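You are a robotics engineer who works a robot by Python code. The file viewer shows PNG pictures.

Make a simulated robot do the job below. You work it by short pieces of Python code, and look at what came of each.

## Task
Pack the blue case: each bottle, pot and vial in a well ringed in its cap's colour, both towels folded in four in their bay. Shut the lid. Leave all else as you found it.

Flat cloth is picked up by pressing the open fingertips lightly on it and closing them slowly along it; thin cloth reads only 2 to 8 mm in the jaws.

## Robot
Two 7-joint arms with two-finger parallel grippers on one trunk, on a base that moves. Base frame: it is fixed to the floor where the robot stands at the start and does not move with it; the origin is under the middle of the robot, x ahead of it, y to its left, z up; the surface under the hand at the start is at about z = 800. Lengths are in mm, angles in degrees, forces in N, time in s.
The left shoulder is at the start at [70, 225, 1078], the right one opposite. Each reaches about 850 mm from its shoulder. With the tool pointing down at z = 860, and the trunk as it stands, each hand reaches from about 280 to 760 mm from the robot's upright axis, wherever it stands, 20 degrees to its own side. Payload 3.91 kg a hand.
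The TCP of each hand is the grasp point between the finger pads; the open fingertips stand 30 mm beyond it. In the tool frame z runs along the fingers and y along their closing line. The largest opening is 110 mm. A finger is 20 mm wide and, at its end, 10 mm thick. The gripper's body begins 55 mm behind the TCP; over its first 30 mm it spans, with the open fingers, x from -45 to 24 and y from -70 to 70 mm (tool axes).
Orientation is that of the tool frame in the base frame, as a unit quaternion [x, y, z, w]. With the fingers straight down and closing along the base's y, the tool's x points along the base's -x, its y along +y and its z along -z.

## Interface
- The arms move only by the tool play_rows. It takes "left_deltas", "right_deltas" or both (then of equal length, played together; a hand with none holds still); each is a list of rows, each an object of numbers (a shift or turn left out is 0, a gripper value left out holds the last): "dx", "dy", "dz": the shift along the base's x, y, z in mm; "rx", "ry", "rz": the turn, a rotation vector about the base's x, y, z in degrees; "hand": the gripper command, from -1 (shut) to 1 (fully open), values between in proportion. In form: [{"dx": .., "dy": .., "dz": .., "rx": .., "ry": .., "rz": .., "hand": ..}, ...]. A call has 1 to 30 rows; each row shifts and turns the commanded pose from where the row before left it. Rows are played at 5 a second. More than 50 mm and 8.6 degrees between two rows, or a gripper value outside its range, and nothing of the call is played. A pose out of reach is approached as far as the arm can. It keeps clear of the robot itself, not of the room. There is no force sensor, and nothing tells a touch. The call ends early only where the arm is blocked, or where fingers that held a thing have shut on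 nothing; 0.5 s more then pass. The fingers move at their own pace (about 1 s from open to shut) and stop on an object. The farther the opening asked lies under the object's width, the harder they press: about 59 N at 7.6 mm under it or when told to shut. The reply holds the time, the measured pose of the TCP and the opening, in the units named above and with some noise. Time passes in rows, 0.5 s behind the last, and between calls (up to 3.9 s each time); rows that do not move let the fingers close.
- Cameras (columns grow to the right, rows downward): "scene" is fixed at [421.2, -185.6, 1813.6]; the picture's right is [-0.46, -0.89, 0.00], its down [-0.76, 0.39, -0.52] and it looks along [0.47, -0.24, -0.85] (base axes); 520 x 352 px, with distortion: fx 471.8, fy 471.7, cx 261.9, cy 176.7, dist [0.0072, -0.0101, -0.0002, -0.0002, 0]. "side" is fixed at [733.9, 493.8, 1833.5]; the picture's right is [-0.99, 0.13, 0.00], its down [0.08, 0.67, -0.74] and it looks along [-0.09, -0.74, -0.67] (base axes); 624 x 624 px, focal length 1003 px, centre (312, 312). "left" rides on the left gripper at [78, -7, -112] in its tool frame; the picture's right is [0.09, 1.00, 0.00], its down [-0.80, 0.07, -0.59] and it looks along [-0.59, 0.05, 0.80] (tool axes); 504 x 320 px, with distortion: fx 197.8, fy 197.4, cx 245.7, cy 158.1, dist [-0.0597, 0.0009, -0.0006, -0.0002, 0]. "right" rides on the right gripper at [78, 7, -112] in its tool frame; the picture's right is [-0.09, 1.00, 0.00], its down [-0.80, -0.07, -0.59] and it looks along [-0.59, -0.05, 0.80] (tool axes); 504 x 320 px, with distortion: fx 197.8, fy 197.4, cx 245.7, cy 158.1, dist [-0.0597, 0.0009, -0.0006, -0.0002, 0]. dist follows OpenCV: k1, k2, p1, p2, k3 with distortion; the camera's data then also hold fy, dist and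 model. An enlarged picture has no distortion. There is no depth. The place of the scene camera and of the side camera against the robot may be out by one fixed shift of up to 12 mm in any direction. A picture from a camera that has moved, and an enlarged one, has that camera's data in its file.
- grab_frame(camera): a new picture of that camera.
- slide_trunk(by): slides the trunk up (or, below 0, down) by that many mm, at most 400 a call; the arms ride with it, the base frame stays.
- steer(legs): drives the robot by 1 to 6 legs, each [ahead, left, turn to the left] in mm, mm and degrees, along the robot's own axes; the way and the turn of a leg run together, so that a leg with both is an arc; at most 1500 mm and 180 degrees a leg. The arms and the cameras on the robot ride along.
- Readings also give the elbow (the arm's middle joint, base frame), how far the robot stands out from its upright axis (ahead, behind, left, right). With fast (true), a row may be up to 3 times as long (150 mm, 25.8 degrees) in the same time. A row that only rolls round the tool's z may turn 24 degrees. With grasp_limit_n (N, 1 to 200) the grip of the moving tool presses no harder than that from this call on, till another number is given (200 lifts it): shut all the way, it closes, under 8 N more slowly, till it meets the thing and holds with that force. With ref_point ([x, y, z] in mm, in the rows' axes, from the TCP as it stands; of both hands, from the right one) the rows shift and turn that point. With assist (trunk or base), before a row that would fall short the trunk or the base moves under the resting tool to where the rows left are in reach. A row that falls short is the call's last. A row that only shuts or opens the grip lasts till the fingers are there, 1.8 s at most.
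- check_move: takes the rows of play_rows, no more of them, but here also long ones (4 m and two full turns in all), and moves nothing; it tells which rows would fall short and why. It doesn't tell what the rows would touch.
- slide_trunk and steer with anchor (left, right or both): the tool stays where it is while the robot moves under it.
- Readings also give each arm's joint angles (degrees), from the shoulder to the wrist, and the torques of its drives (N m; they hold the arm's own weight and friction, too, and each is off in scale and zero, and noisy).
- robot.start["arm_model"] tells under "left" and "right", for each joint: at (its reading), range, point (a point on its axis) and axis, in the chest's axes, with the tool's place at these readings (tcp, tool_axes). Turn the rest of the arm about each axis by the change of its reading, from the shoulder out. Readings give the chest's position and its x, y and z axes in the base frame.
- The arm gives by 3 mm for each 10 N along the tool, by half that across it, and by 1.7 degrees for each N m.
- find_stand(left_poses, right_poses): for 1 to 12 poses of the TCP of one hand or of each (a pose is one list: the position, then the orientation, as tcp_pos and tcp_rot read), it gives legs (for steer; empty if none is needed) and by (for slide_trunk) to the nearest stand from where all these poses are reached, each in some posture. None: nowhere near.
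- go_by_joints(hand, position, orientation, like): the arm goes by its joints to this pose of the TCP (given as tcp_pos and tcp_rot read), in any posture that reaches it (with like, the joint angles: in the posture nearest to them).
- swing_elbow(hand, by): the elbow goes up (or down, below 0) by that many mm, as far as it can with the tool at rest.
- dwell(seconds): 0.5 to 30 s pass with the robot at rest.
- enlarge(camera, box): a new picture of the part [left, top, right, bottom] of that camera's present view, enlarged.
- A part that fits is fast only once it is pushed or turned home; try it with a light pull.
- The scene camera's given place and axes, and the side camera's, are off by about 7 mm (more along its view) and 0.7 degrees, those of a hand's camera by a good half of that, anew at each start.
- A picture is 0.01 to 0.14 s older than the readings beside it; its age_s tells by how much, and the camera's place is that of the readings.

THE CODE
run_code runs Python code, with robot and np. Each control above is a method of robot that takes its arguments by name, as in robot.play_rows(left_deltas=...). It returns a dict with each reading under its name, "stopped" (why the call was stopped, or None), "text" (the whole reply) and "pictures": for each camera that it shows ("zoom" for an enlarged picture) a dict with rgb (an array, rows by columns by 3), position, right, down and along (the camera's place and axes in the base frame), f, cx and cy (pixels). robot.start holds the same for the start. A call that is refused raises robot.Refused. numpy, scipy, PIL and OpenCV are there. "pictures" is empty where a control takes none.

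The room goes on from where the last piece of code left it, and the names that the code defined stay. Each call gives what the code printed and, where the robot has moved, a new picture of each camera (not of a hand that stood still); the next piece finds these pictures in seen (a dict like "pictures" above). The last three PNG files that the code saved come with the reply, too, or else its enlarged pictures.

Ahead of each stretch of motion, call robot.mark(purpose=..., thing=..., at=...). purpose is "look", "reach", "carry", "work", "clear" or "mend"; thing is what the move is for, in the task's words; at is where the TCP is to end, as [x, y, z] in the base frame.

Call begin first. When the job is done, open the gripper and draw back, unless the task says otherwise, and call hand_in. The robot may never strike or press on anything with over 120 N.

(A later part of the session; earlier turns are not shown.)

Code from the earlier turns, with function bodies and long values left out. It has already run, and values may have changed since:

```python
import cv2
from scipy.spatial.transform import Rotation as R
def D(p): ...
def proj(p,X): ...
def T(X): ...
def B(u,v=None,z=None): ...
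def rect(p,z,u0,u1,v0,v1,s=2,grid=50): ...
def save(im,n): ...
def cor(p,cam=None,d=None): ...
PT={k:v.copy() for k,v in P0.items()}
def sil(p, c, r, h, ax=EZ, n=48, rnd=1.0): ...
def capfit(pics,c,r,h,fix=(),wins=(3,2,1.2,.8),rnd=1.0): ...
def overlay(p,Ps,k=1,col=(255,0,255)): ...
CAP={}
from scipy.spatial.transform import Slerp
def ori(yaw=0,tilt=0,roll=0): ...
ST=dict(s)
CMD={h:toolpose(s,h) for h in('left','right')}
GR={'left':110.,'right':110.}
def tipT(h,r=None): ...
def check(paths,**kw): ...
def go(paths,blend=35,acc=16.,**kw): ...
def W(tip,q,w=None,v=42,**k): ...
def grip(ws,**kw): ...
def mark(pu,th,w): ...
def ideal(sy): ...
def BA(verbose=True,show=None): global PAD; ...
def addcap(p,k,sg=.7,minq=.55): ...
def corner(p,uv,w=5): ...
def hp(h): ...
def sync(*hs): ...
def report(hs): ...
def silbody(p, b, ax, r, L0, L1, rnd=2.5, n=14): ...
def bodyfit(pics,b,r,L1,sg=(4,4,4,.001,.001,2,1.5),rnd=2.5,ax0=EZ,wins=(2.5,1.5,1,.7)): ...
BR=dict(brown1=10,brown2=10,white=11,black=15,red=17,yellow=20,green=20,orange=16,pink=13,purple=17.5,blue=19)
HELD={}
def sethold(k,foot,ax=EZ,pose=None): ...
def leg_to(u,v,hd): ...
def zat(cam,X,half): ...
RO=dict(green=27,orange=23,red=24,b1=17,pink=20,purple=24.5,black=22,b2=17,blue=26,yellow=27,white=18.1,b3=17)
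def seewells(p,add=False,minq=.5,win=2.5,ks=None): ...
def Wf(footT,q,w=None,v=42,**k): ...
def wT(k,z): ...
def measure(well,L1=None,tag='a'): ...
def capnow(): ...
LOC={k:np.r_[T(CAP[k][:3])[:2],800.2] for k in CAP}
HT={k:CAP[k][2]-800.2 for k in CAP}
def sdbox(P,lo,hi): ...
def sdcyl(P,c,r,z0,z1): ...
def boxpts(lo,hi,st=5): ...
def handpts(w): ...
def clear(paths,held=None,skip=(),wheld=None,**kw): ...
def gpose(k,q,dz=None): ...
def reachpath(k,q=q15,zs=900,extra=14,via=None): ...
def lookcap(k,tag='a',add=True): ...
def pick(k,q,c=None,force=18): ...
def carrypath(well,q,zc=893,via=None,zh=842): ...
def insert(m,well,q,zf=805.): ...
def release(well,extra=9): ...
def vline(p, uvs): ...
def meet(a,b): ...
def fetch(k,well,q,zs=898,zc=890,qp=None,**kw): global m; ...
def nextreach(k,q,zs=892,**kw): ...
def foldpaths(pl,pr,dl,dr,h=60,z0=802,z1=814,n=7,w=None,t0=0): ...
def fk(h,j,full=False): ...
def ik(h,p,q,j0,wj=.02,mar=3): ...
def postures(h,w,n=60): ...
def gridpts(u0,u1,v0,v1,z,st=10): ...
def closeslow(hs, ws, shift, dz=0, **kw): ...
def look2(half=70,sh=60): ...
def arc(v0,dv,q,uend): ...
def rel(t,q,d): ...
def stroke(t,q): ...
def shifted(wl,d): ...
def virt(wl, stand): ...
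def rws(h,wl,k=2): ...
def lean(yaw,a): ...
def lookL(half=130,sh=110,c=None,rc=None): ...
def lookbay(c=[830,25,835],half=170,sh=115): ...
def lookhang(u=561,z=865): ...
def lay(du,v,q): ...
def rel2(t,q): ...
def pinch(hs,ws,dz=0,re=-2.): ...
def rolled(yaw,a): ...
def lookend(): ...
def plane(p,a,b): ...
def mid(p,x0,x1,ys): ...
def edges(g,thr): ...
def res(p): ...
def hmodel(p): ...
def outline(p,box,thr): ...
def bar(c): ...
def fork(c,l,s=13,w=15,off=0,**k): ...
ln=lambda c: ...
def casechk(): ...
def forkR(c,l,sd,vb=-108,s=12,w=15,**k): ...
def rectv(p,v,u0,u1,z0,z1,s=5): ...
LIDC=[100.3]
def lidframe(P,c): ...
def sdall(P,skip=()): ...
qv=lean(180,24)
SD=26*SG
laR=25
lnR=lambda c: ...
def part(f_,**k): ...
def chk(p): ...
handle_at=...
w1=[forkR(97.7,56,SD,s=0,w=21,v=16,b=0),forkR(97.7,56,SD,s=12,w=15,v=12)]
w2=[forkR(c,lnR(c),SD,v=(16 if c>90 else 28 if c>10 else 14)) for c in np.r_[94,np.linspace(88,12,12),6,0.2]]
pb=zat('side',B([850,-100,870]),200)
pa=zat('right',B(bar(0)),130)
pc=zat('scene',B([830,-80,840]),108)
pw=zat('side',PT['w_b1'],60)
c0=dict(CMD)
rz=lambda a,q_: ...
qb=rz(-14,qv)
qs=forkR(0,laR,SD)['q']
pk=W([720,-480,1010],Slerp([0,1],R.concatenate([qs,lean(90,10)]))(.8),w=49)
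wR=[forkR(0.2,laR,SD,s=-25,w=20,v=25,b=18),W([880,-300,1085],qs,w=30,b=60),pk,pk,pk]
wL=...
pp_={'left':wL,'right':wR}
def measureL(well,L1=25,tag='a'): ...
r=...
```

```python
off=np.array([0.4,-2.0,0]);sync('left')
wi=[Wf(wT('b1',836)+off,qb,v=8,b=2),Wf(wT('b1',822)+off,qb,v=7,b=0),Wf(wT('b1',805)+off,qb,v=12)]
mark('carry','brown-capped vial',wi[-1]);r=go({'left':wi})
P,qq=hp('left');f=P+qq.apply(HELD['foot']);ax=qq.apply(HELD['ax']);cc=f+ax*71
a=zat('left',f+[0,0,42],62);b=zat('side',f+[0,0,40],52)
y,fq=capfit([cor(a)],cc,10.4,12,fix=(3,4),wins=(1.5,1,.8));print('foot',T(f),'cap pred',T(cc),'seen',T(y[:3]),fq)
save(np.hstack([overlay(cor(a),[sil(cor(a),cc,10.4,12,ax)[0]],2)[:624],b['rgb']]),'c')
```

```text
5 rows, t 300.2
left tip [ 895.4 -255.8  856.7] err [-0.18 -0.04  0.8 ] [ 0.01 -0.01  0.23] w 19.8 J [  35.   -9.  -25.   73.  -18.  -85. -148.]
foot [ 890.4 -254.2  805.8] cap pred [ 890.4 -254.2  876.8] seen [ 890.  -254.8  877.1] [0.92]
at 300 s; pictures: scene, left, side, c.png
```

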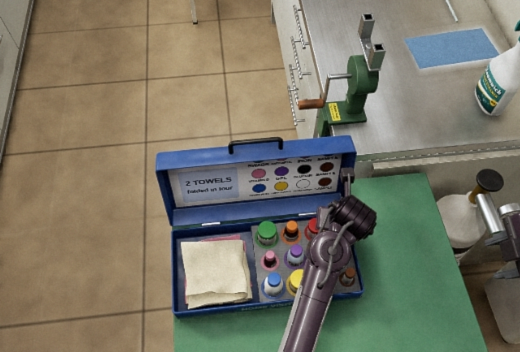

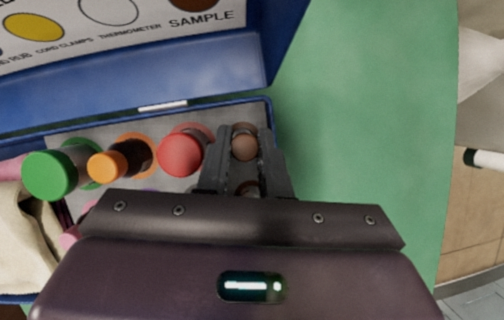

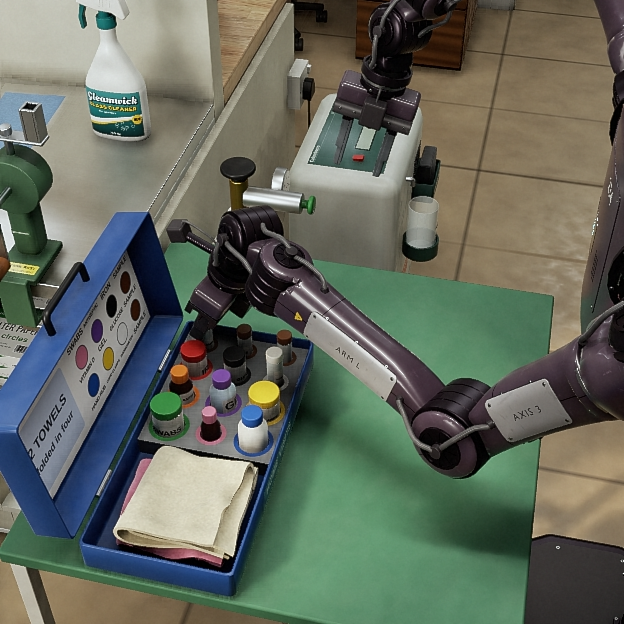

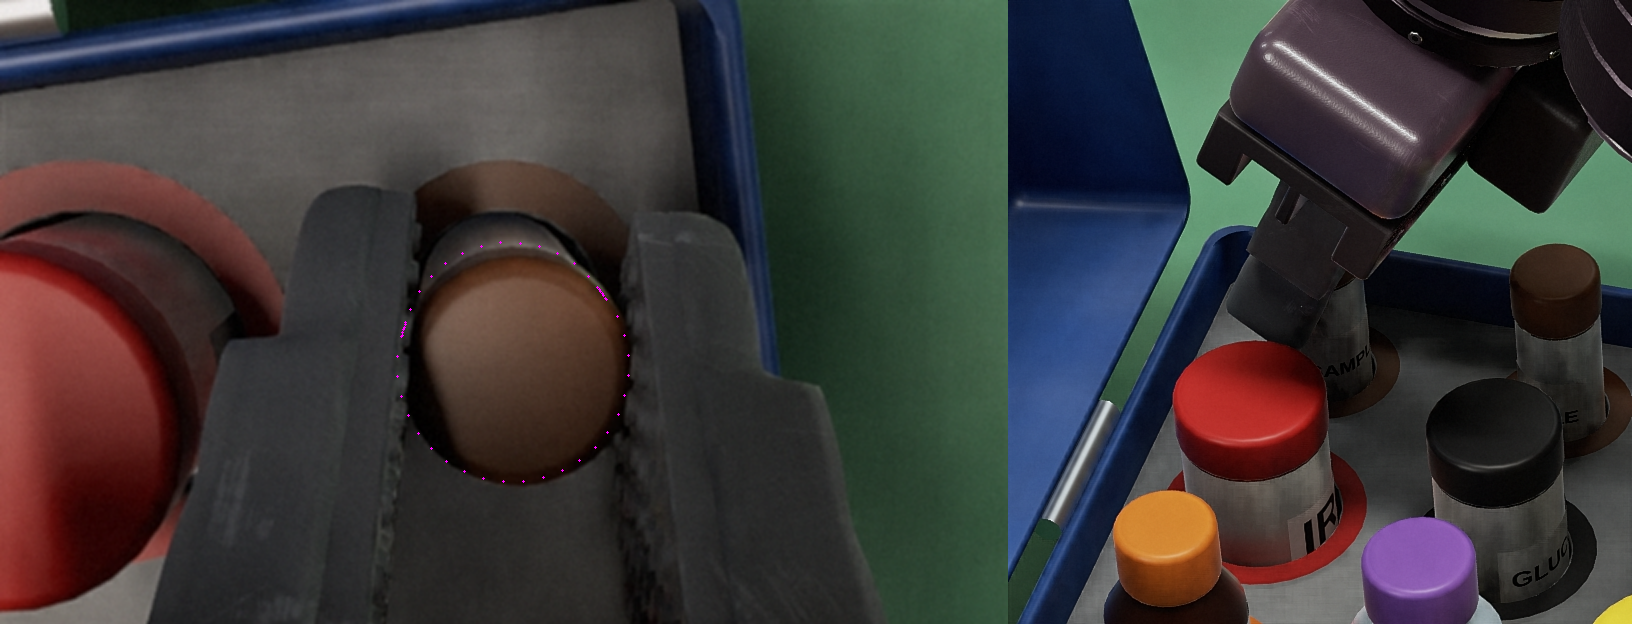

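```python
LOC['brown3']=wT('b1',804.3);LIDC[0]=0
t0=tipT('left');g0=GR['left'];sync('left');GR['left']=30
def forkY(c,l,yaw,s=12,w=15,vb=-82,**k):
    q=lean(yaw,l);z=T(q.apply([0,0,1]));return W(bar(c)+[0,vb+82,0]+s*z,q,w=w,**k)
for yaw in (90,270):
  for l0_ in (20,26):
    lnY=lambda c:l0_+(56-l0_)*c/100
    qe=lean(yaw,l0_);sl=Slerp([0,1],R.concatenate([qb,qe]))
    wl=[W(t0+[-8,2,45],qb,w=30,v=28,b=20),W([875,-190,1060],sl(.35),w=30,b=50),W([950,-110,1100],sl(.85),w=28,b=30),forkY(0,l0_,yaw,s=-22,w=26)]
    arc_=[forkY(0,l0_,yaw,w=16)]+[forkY(c,lnY(c),yaw) for c in np.linspace(10,97.7,9)]
    print(yaw,l0_);clear({'left':wl});print('  ',chk({'left':wl}));print('  ',chk({'left':wl+arc_}))
GR['left']=g0
postures('left',forkY(0,20,90));print();postures('left',forkY(0,20,270));print();postures('left',forkY(97,56,270));
```

```text
90 20
clear: [((2.5, 0.2), ('fing', 'brown3')), ((5.6, 0.0), ('fing', 'wall')), ((6.7, 0.0), ('fing', 'red'))]
   every row is in reach
   every row is in reach
90 26
clear: [((2.5, 0.2), ('fing', 'brown3')), ((5.6, 0.0), ('fing', 'wall')), ((6.7, 0.0), ('fing', 'red'))]
   every row is in reach
   every row is in reach
270 20
clear: [((2.5, 0.2), ('fing', 'brown3')), ((5.6, 0.0), ('fing', 'wall')), ((6.7, 0.0), ('fing', 'red'))]
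   every row is in reach
   every row is in reach
270 26
clear: [((2.5, 0.2), ('fing', 'brown3')), ((5.6, 0.0), ('fing', 'wall')), ((6.7, 0.0), ('fing', 'red'))]
   every row is in reach
   every row is in reach
[  66.   -6.  -10.   53.   15. -100.   87.] margin 15.0 elbow [ 608.  -30. 1095.]
[  67.   -6.   -0.   52.  -24. -100.  119.] margin 15.0 elbow [ 610.  -26. 1100.]
[ 71.  -9. -15.  44.  48. -98.  58.] margin 14.0 elbow [ 614.  -43. 1121.]
[ 73.  -5.   4.  42. -52. -97. 143.] margin 18.0 elbow [ 620.  -16. 1129.]
[ 84. -16.   2.  23.  74. -81.  30.] margin 7.0 elbow [ 617.  -75. 1187.]
[ 86.   1. -13.  21. -75. -77. 169.] margin 3.0 elbow [ 629.    5. 1200.]
[ 98. -15.  40.   5.  78. -47.  21.] margin 3.0 elbow [ 616.  -61. 1254.]
[ 108.   -2. -124.   26.  -72.   29. -147.] margin 12.0 elbow [ 616.  -19. 1282.]
[113. -17. 135.  35.  63.  37. -26.] margin 6.0 elbow [ 602.  -69. 1298.]

[  66.   -6.   -2.   53.  -16. -100.  -69.] margin 15.0 elbow [ 608.  -27. 1096.]
[  66.   -7.  -11.   52.   23. -100. -100.] margin 15.0 elbow [ 609.  -32. 1099.]
[ 69.  -6.   2.  48. -38. -99. -50.] margin 16.0 elbow [ 614.  -22. 1111.]
[ 76.  -3.   2.  36. -62. -94. -27.] margin 20.0 elbow [ 624.   -9. 1148.]
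[  93.  -17.   26.   12.   78.  -59. -158.] margin 6.0 elbow [ 616.  -74. 1232.]
[ 96.  -0. -38.   9. -78. -53.  -4.] margin 6.0 elbow [ 625.   -8. 1247.]
[ 108.   -2. -123.   24.  -73.   28.   31.] margin 11.0 elbow [ 617.  -20. 1280.]
[108. -16. 124.  26.  71.  30. 164.] margin 7.0 elbow [ 610.  -60. 1281.]

[ -31.  -12.  -22.  133.   31.  -42. -122.] margin 11.0 elbow [195. -63. 939.]
[ -22.   10.  -31.  132.   44.  -47. -108.] margin 12.0 elbow [234.  50. 918.]
[ 15.  46. -71. 131.  64. -61. -75.] margin 13.0 elbow [391. 210. 988.]
[  50.   52. -107.  131.   64.  -69.  -52.] margin 13.0 elbow [ 476.  232. 1069.]
[  76.   52. -130.  132.   48.  -73.  -22.] margin 12.0 elbow [ 517.  232. 1139.]
[  91.   50. -136.  133.   13.  -75.   15.] margin 11.0 elbow [ 531.  228. 1188.]
[  98.   37. -130.  132.  -50.  -73.   80.] margin 12.0 elbow [ 575.  176. 1222.]
at 300 s; pictures: scene, side
```

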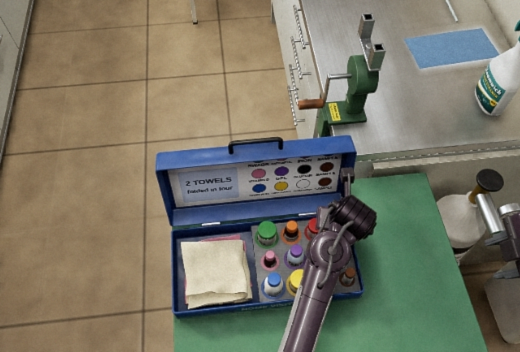

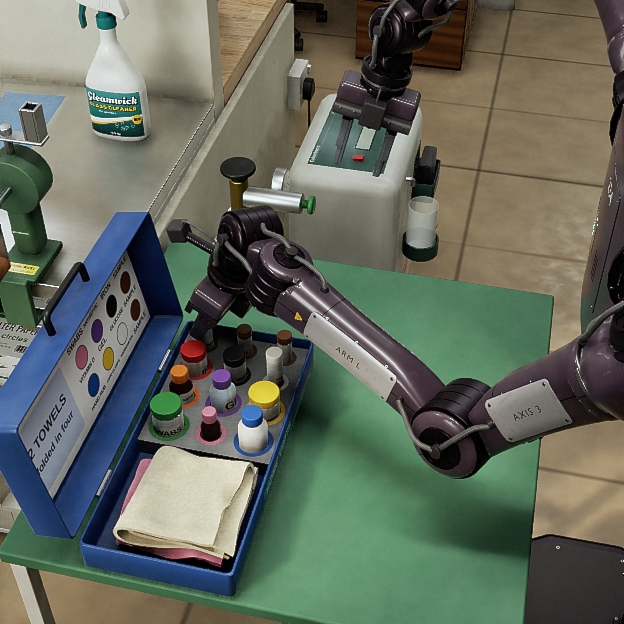

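```python
l0=22;ln=lambda c:l0+(56-l0)*c/100
qe=lean(90,l0);sl=Slerp([0,1],R.concatenate([qb,qe]))
mark('clear','brown-capped vial',W(t0+[-8,2,45],qb));r=grip({'left':29});sync('left')
w0=[W(t0+[-8,2,45],qb,w=29,v=28,b=20),W([875,-190,1060],sl(.35),w=29,b=50),W([950,-110,1102],sl(.85),w=28,b=30),fork(0,l0,s=-22,w=26)]
r=check({'left':w0})
if 'every row' in r['text']:
    mark('reach','lid',w0[-1]);r=go({'left':w0})
    print([(k,T(np.array(v))) for k,v in ST.items() if 'elbow' in k])
pa=zat('left',B(bar(0)),110);ca=cor(pa);im=cv2.resize(pa['rgb'],None,fx=2,fy=2,interpolation=cv2.INTER_CUBIC)
for X in handle_at(0):
    x_,y_=proj(ca,B(X));cv2.circle(im,(int(2*x_+.5),int(2*y_+.5)),1,(255,255,0),-1)
save(im,'a');pb=zat('side',B([835,-175,845]),105);save(pb['rgb'],'b');pb2=zat('side',B([830,-60,840]),180);save(pb2['rgb'],'c')
pc=zat('scene',B([835,-200,845]),60)
for k in LOC:
    c_=B(LOC[k]+[0,0,HT[k]]);y,fq=capfit([cor(pb),cor(pc)],c_,CAP[k][3],CAP[k][4],fix=(3,4),wins=(1.5,1,.8));print(k,(T(y[:3])-T(c_)).round(1),round(y[2],1),fq)
```

```text
left tip [ 894.7 -256.1  856.8] err [-0.65 -0.39  0.12] [0.06 0.04 0.  ] w 28.8 J [  35.   -9.  -26.   74.  -18.  -85. -148.]
15 rows: every row is in reach
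15 rows, t 307.8
left tip [ 988.9  -81.6 1077.2] err [ 0.39  0.56 -0.44] [-0.19  0.09 -0.14] w 25.7 J [ 119.    6. -129.   46.  -64.   31. -135.]
[('left_elbow', array([ 595.7,   20.9, 1333. ])), ('right_elbow', array([ 439.8, -701.1, 1308. ]))]
yellow [0.  0.2 0.4] 867.4 [0.96, 1.0]
red [0.1 0.5 0.1] 869.1 [1.0, 0.98]
orange [0.6 0.1 0. ] 879.2 [0.98, 1.0]
black [-0.2 -0.4  0.1] 871.1 [0.96, 0.98]
pink [-0.5  0.5  0.4] 873.5 [1.0, 0.98]
brown1 [-0.5 -0.6 -0. ] 875.0 [0.96, 1.0]
white [ 0.3 -0.2  0.4] 887.1 [0.85, 0.96]
blue [ 0.1 -0.   0.5] 885.3 [1.0, 1.0]
purple [-0.2 -0.2  0.4] 883.4 [1.0, 0.96]
brown2 [-0.7  0.8  0.3] 875.2 [0.98, 1.0]
green [ 0.5 -0.5  0.8] 873.3 [0.96, 0.71]
brown3 [-0.   0.4  0.2] 875.2 [0.98, 0.94]
at 308 s; pictures: scene, left, side, a.png, b.png, c.png
```

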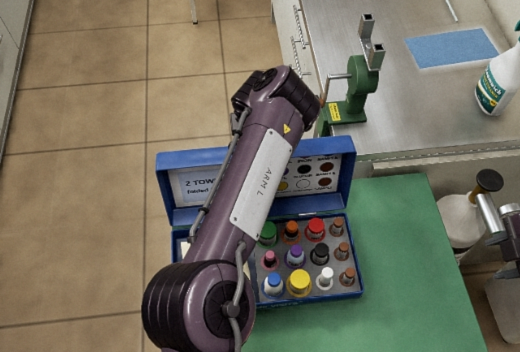

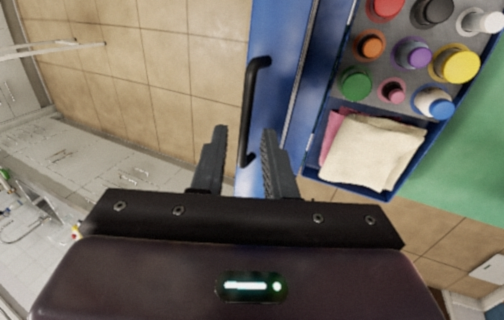

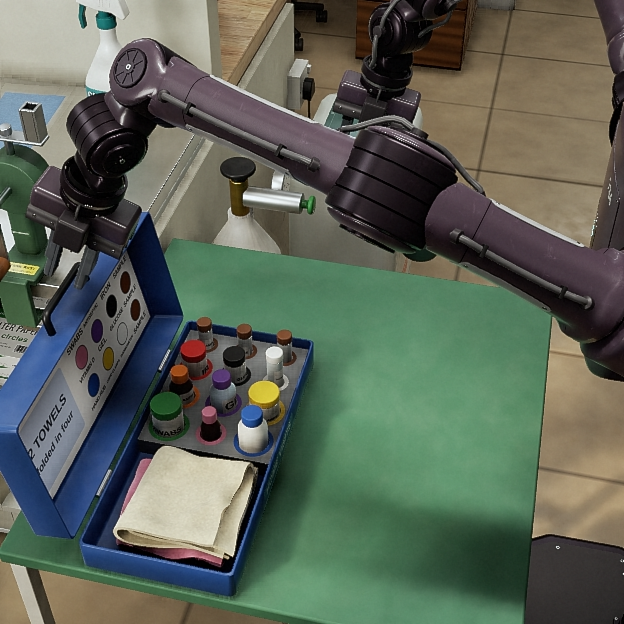

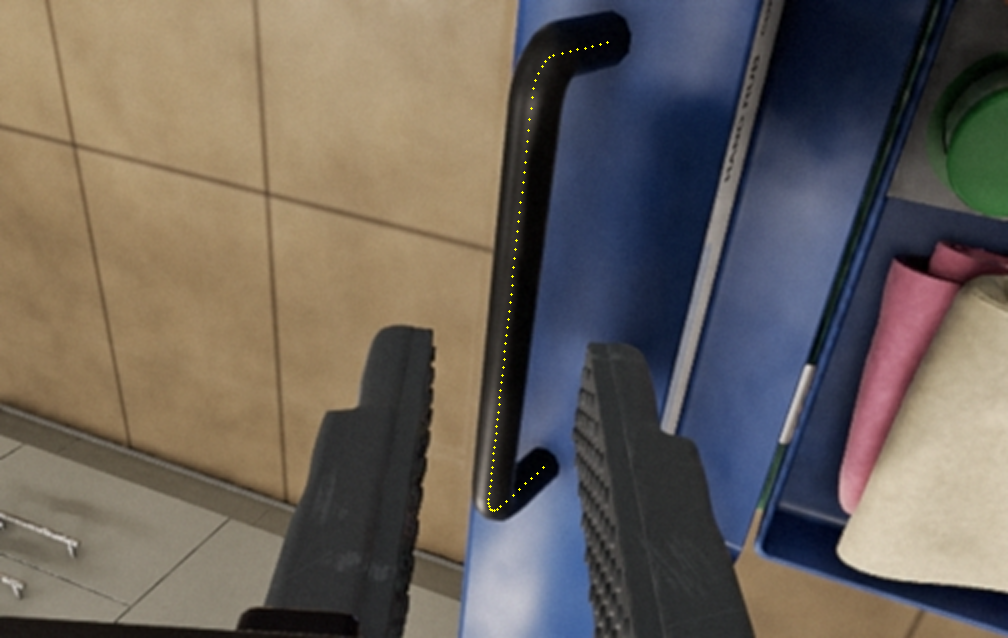

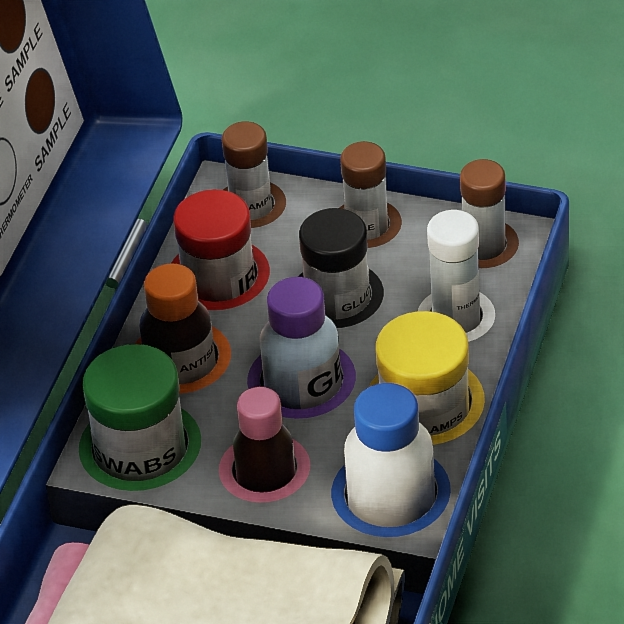

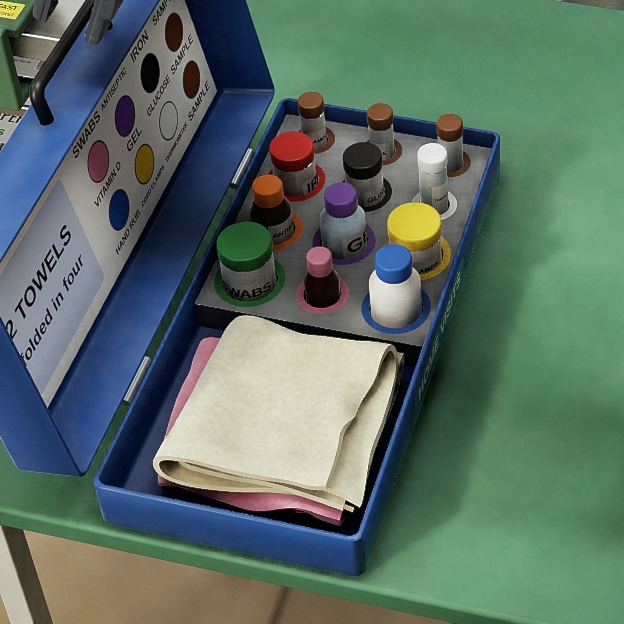

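```python
w1=[fork(0,l0,s=0,w=21,v=16,b=0),fork(0,l0,s=12,w=15,v=12)]
w2=[fork(c,ln(c),s=13,w=15,v=(16 if c<8 else 28 if c<86 else 14)) for c in np.r_[5,np.linspace(12,85,12),92,97.7]]
r=check({'left':w1+w2})
if 'every row' in r['text']:
    mark('reach','lid',w1[-1]);r=go({'left':w1})
    if not r['stopped'] and np.linalg.norm(hp('left')[0]-CMD['left'][0])<2.5:
        mark('work','lid',w2[-1]);r=go({'left':w2},acc=10)
def gap(tag='a'):
    pg=zat('side',B([835,117,860]),105);im=rectv(cor(pg),117.5,720,960,795,935);save(im,tag);return im
g_=gap();a=casechk()
LIDC[0]=97.7;qp=lean(90,30)
w3=[fork(97.7,ln(97.7),s=-22,w=17,v=22,b=14),W([715,-80,940],lean(90,44),w=8,b=25),W([774,-80,935],qp,w=0,b=14),W([774,-80,914],qp,w=0,v=16)]
clear({'left':w3});print(chk({'left':w3+[W([774,-80,885],qp)]}))
```

```text
20 rows: every row is in reach
4 rows, t 309.0
left tip [1001.9  -81.3 1045.1] err [ 0.53  0.84 -1.09] [-0.13 -0.12 -0.18] w 16.7 J [ 115.    5. -130.   43.  -62.   30. -134.]
19 rows, t 313.9
left tip [723.7 -79.1 875.8] err [-0.09  0.42 -0.22] [ 0.31  0.25 -0.37] w 13.9 J [ 102.   33. -133.  132.  -55.  -70.  -90.]
case shift px ((-0.0038299907428154256, -0.006295520984849645), 0.7059906792346342) mm/px 0.23100620775925343
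clear: [((2.6, 0.5), ('fing', 'handle')), ((2.9, 9.0), ('fing', 'lid'))]
left hand would fall short: row 4, 5, 6, 7 (row 4: joint 7 at its end (1 is at the shoulder); short by 6.0 mm and 1.0 degrees; another posture of the arm reaches the last pose; with assist the robot looks for a place from which th
at 314 s; pictures: scene, left, side, a.png
```

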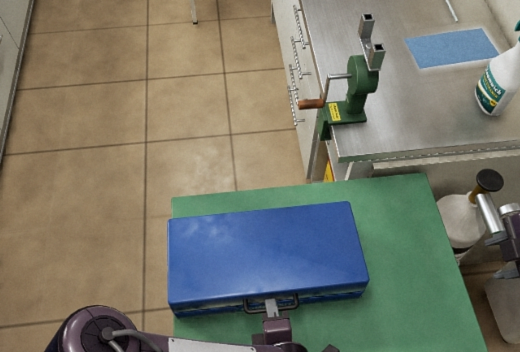

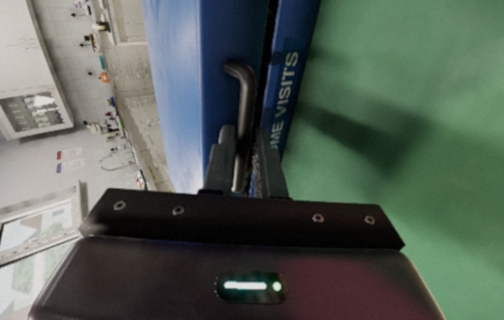

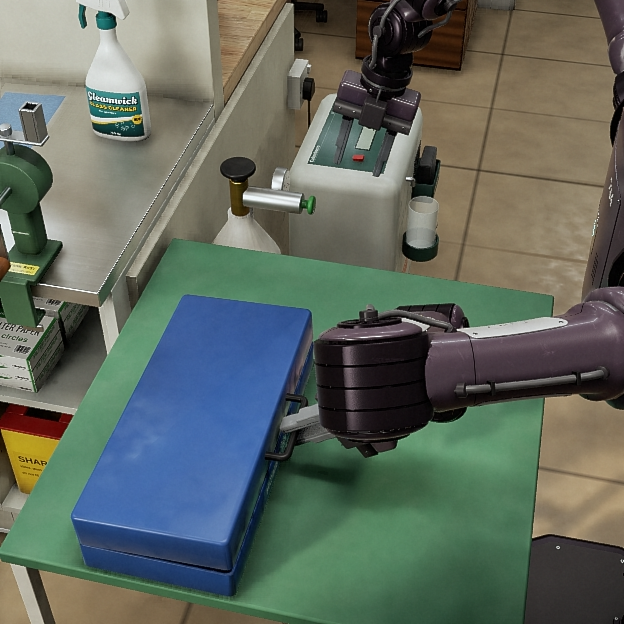

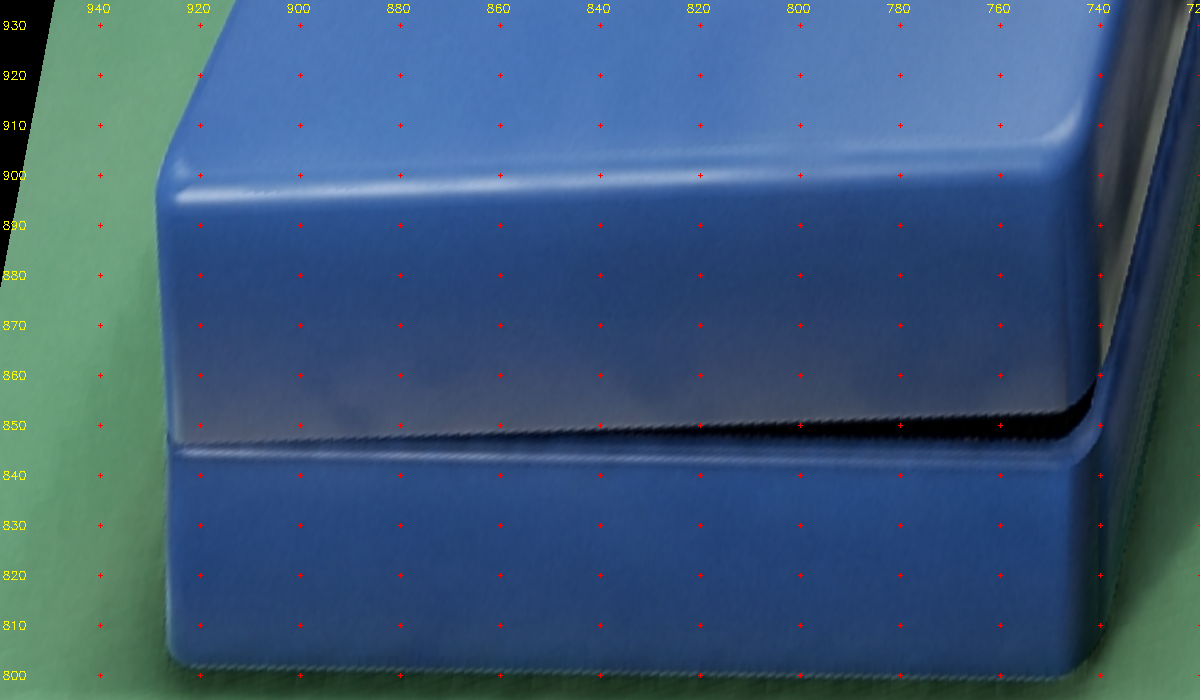

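```python
opts={}
for la,s_,lb,lp in((50,-12,40,30),(46,-12,36,28),(52,-14,42,35),(44,-12,32,22),(50,-12,45,40)):
    qp=lean(90,lp)
    w3=[fork(97.7,la,s=-s_*-1,w=17,v=18,b=6),W([716,-80,928],lean(90,lb),w=12,b=18),W([774,-80,934],qp,w=0,b=14),W([774,-80,915],qp,w=0,v=16)]
    opts[(la,lp)]=w3;print(la,s_,lb,lp);clear({'left':w3});print('  ',chk({'left':w3+[W([774,-80,885],qp)]}))
```

```text
50 -12 40 30
clear: [((2.4, 1.2), ('fing', 'handle')), ((3.9, 8.0), ('fing', 'lid'))]
   every row is in reach
46 -12 36 28
clear: [((1.8, 2.2), ('fing', 'handle')), ((4.2, 8.0), ('fing', 'lid'))]
   every row is in reach
52 -14 42 35
clear: [((2.5, 0.5), ('fing', 'handle')), ((3.2, 8.0), ('fing', 'lid'))]
   every row is in reach
44 -12 32 22
clear: [((1.7, 2.2), ('fing', 'handle')), ((5.1, 8.0), ('fing', 'lid'))]
   every row is in reach
50 -12 45 40
clear: [((2.4, 1.5), ('fing', 'handle')), ((2.5, 7.0), ('fing', 'lid'))]
   every row is in reach
at 314 s; pictures: scene, side
```

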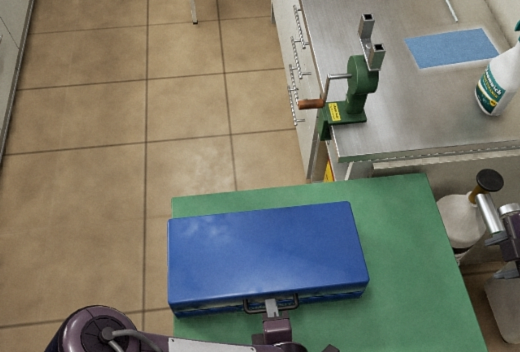

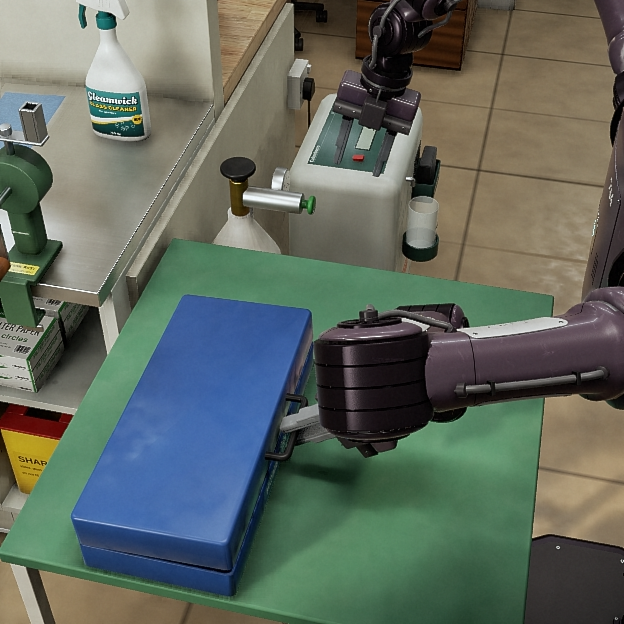

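```python
qp=lean(90,28)
w3=[fork(97.7,48,s=-15,w=17,v=18,b=6),W([715,-80,930],lean(90,39),w=13,b=18),W([772,-80,936],qp,w=0,b=14),W([772,-80,916],qp,w=0,v=16)]
clear({'left':w3});r=check({'left':w3+[W([772,-80,888],qp)]})
if 'every row' in r['text']:
    mark('reach','lid',w3[-1]);r=go({'left':w3})
    tq0=np.array(ST['left_joint torques'])
    if not r['stopped']:
        w4=[W([772,-80,898],qp,w=0,v=5)]
        mark('work','lid',w4[-1]);r=go({'left':w4});print(np.array(ST['left_joint torques'])-tq0)
g_=gap();a=casechk()
```

```text
clear: [((2.1, 1.2), ('fing', 'handle')), ((5.1, 8.0), ('fing', 'lid'))]
9 rows: every row is in reach
8 rows, t 316.4
left tip [772.5 -78.9 915.9] err [ 0.53  1.07 -0.12] [ 0.15 -0.02 -0.11] w 0.0 J [ 106.   41. -112.  118.  -68.  -21. -106.]
4 rows, t 317.5
left tip [771.6 -78.7 904.3] err [-0.65  1.18  6.16] [ 0.22 -0.48 -0.12] w 0.0 J [ 104.   41. -112.  117.  -66.  -24. -107.]
[-5.5 -1.8 -3.6 -0.2  0.4  0.8  0.1]
case shift px ((0.06735101540812138, 0.020601802499157884), 0.6348035884904273) mm/px 0.23100620775925343
at 317 s; pictures: scene, left, side, a.png
```

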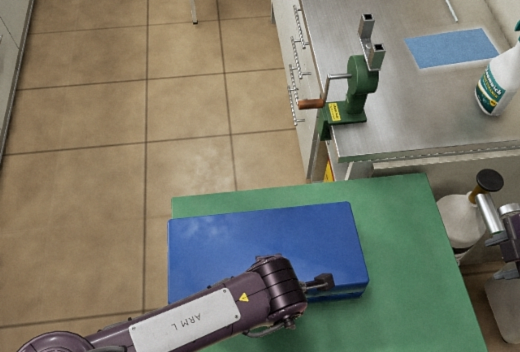

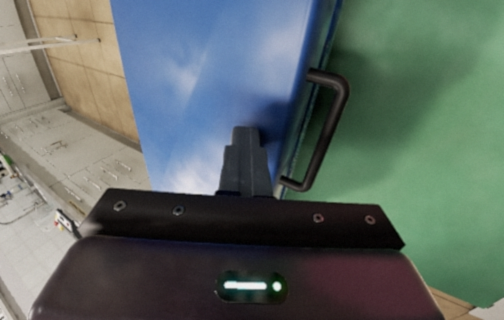

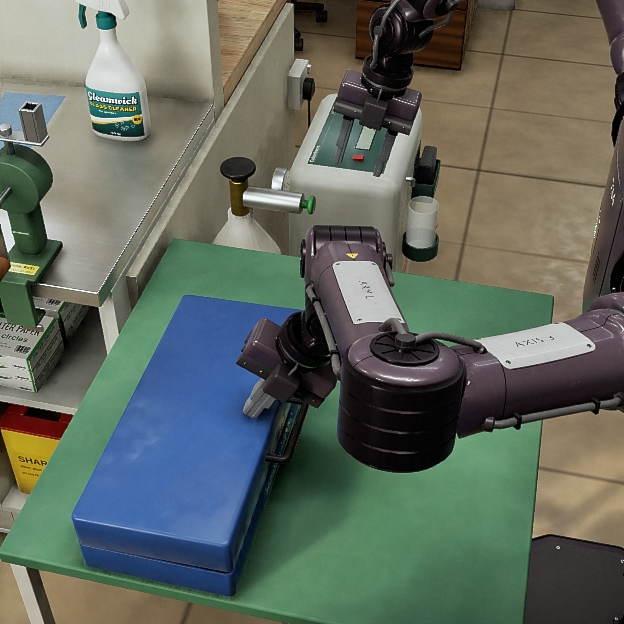

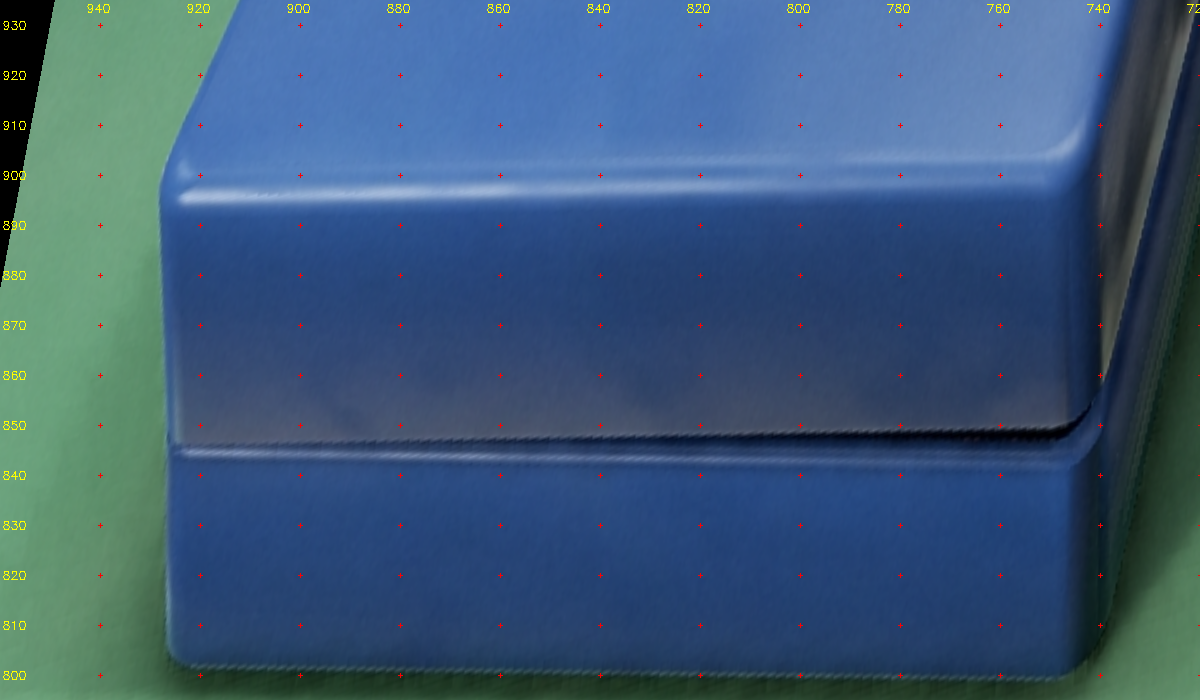

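```python
for z_ in (893.5,889.5):
    w4=[W([772,-80,z_],qp,w=0,v=3)]
    mark('work','lid',w4[-1]);r=go({'left':w4});zt=tipT('left')[2];print('tip z',zt,'force about',(zt-z_)/0.27)
    if r['stopped'] or zt<901.6: break
g_=gap();a=casechk()
```

```text
2 rows, t 318.3
left tip [770.6 -78.8 900.6] err [-1.58  1.09  7.04] [ 0.21 -0.36 -0.13] w 0.0 J [ 104.   40. -113.  117.  -66.  -24. -107.]
tip z 901.5759821200894 force about 29.911044889220022
case shift px ((-0.031326697156714545, 0.055227689023979565), 0.5785693602385344) mm/px 0.23100620775925343
at 318 s; pictures: scene, left, side, a.png
```

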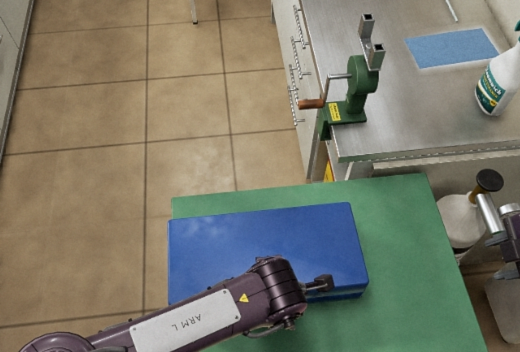

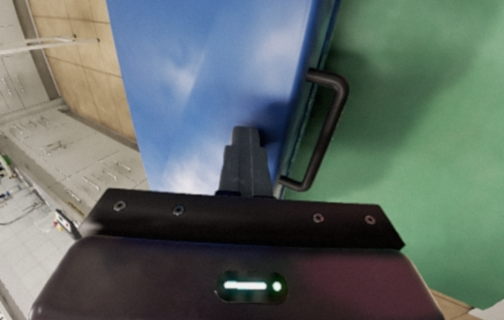

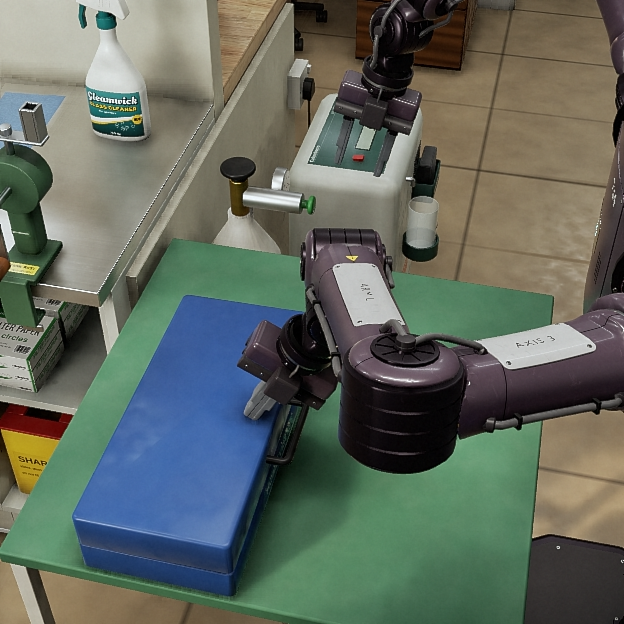

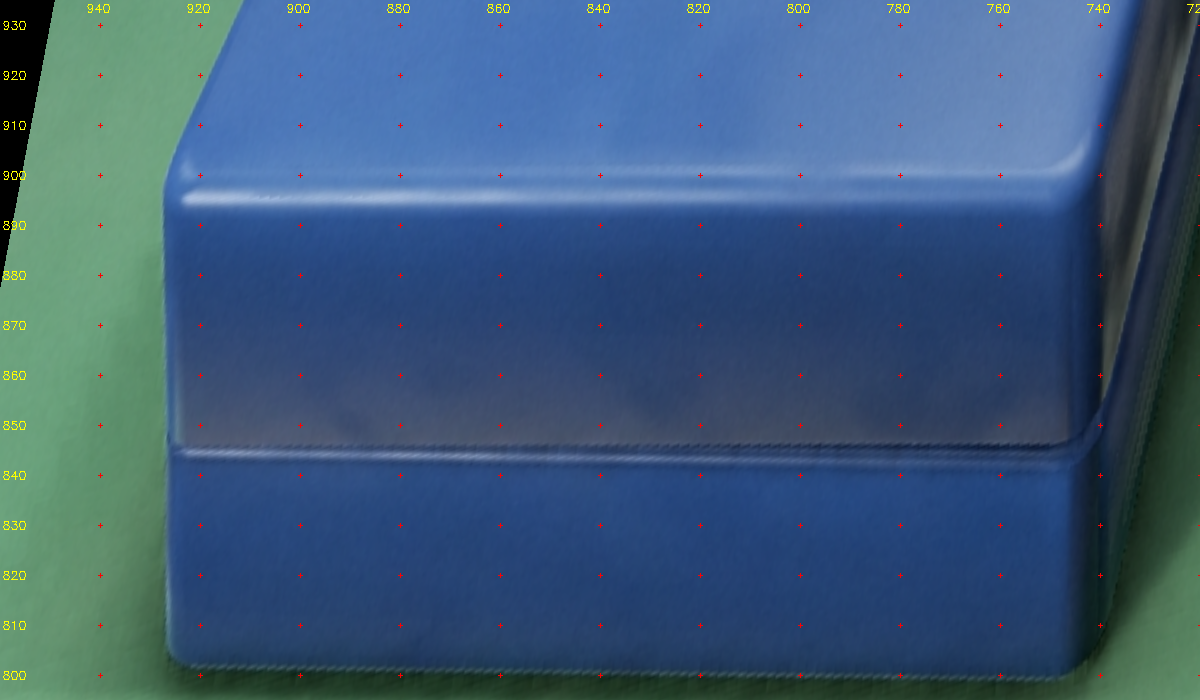

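```python
w4=[W([772,-80,889.5],qp,w=0,v=3)]
mark('work','lid',w4[-1]);r=go({'left':w4});zt=tipT('left')[2];print('tip z',zt,'force about',(zt-889.5)/0.27)
g_=gap();a=casechk()
```

```text
2 rows, t 318.8
left tip [770.  -78.9 897.8] err [-2.16  1.06  8.28] [ 0.22 -0.26 -0.13] w 0.0 J [ 104.   40. -113.  117.  -65.  -24. -107.]
tip z 898.7534600632649 force about 34.2720743083886
case shift px ((0.0027603104907711895, -0.019346851801799403), 0.530476256099748) mm/px 0.23100620775925343
at 319 s; pictures: scene, side, a.png
```

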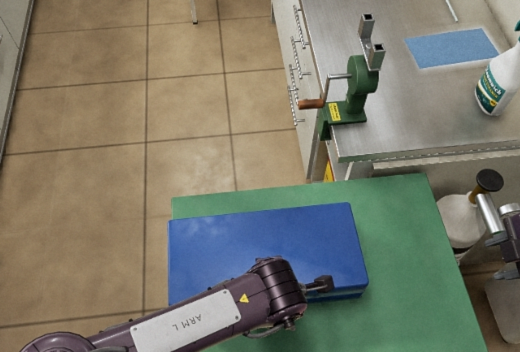

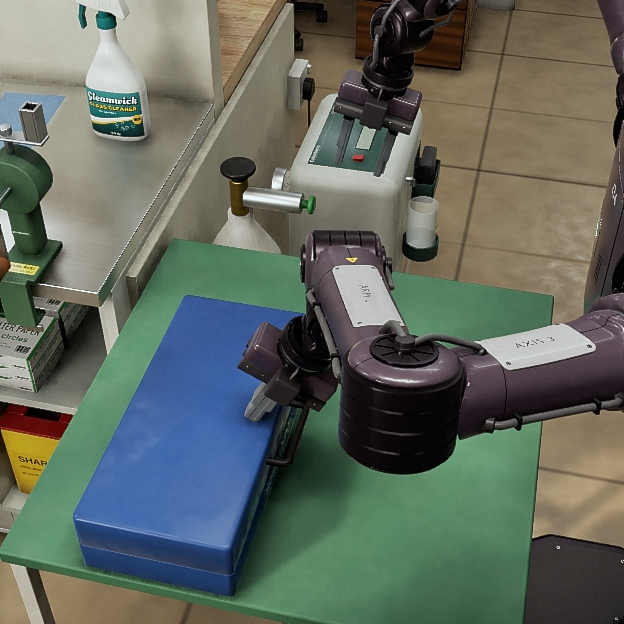

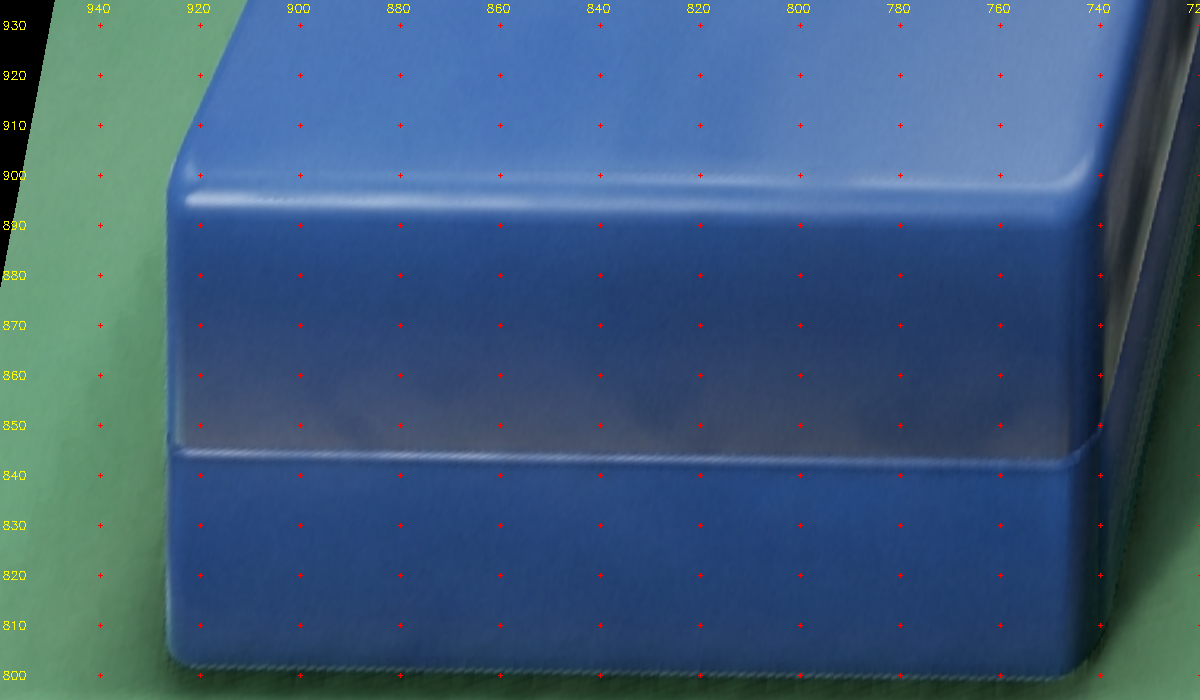

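```python
w5=[W([771,-80,905],qp,w=0,v=10,b=0),W([765,-76,935],qp,w=20,v=22)]
mark('clear','lid',w5[-1]);r=go({'left':w5})
g_=gap();a=casechk();pa=zat('left',B([740,-130,850]),110);save(pa['rgb'],'b')
```

```text
5 rows, t 320.2
left tip [765.7 -75.4 935. ] err [ 0.65  0.69 -0.07] [-0.1  -0.13 -0.1 ] w 20.0 J [ 109.   42. -110.  120.  -69.  -19. -105.]
case shift px ((-0.019080621087368854, -0.0030944990841135223), 0.54504832288954) mm/px 0.23100620775925343
at 320 s; pictures: scene, left, side, a.png, b.png
```

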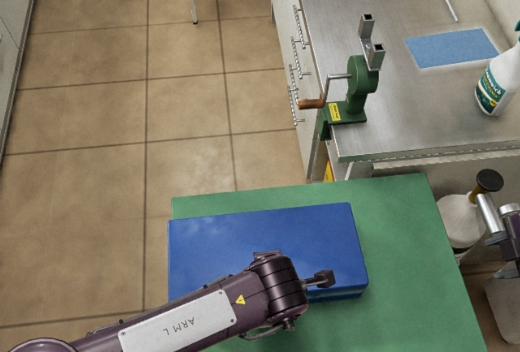

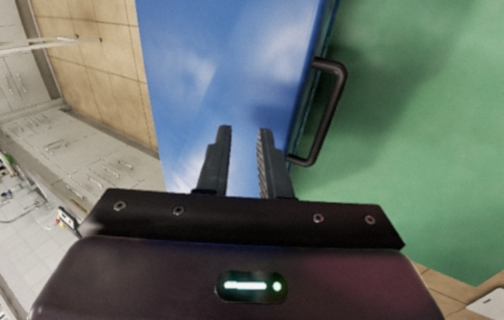

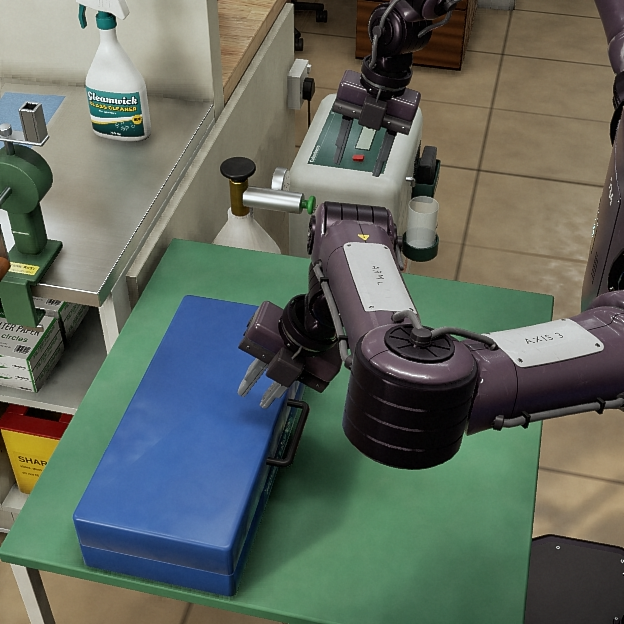

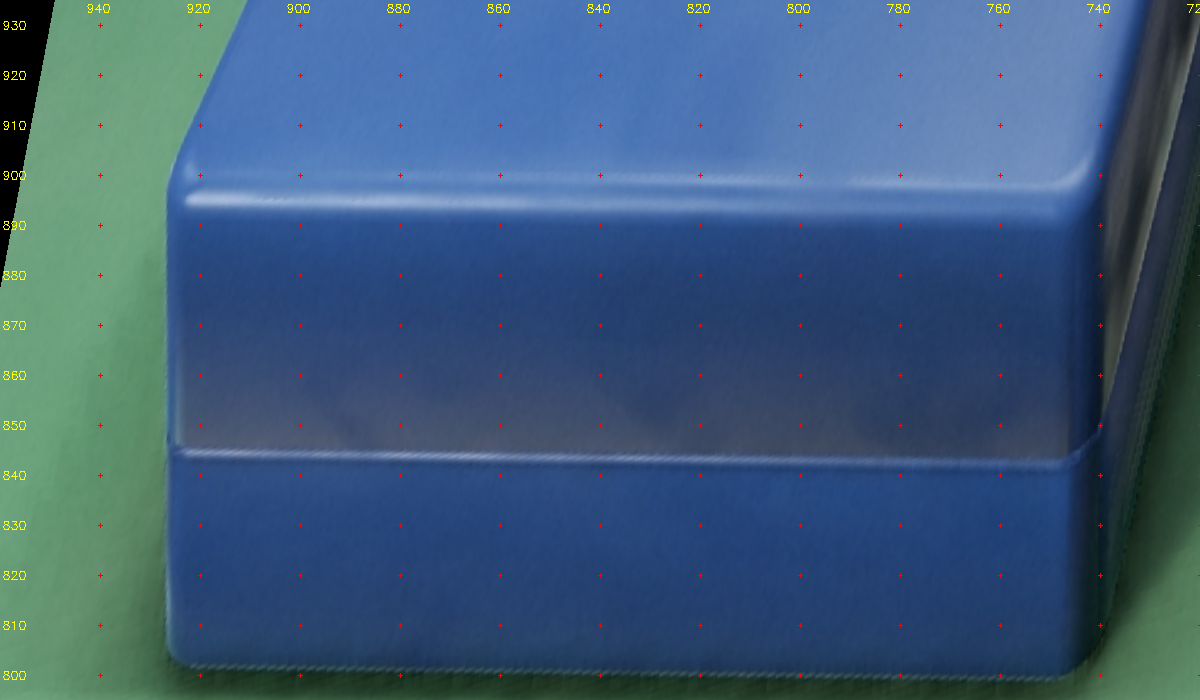

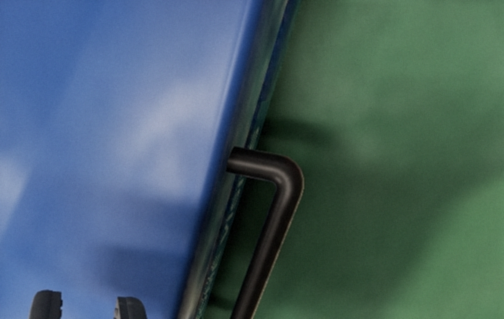

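```python
ok=None
for tgt,l_ in (([680,-30,1010],8),([700,-40,1010],10),([720,-50,1020],14)):
    w6=[W(tgt,lean(90,l_),w=80,v=35)];t_=chk({'left':w6});print(tgt,t_)
    if 'every row' in t_: ok=w6;break
if ok: mark('clear','lid',ok[-1]);r=go({'left':ok})
g_=gap();a=casechk()
pb=zat('side',B([800,-100,850]),260);save(pb['rgb'],'b');print(tipT('left'),tipT('right'),ST['left_gripper_width'],ST['right_gripper_width'])
```

```text
[680, -30, 1010] every row is in reach
6 rows, t 321.9
left tip [ 680.5  -29.  1010.4] err [0.5  1.02 0.39] [-0.    0.08 -0.02] w 80.1 J [ 134.   48. -119.  125.  -76.   18. -107.]
case shift px ((-0.009291904317194621, 0.0017931894394394021), 0.533153051070225) mm/px 0.23100620775925343
[ 680.6  -28.5 1011.2] [ 720.4 -479.7 1010.3] 80.1 48.1
at 322 s; pictures: scene, left, side, a.png, b.png
```

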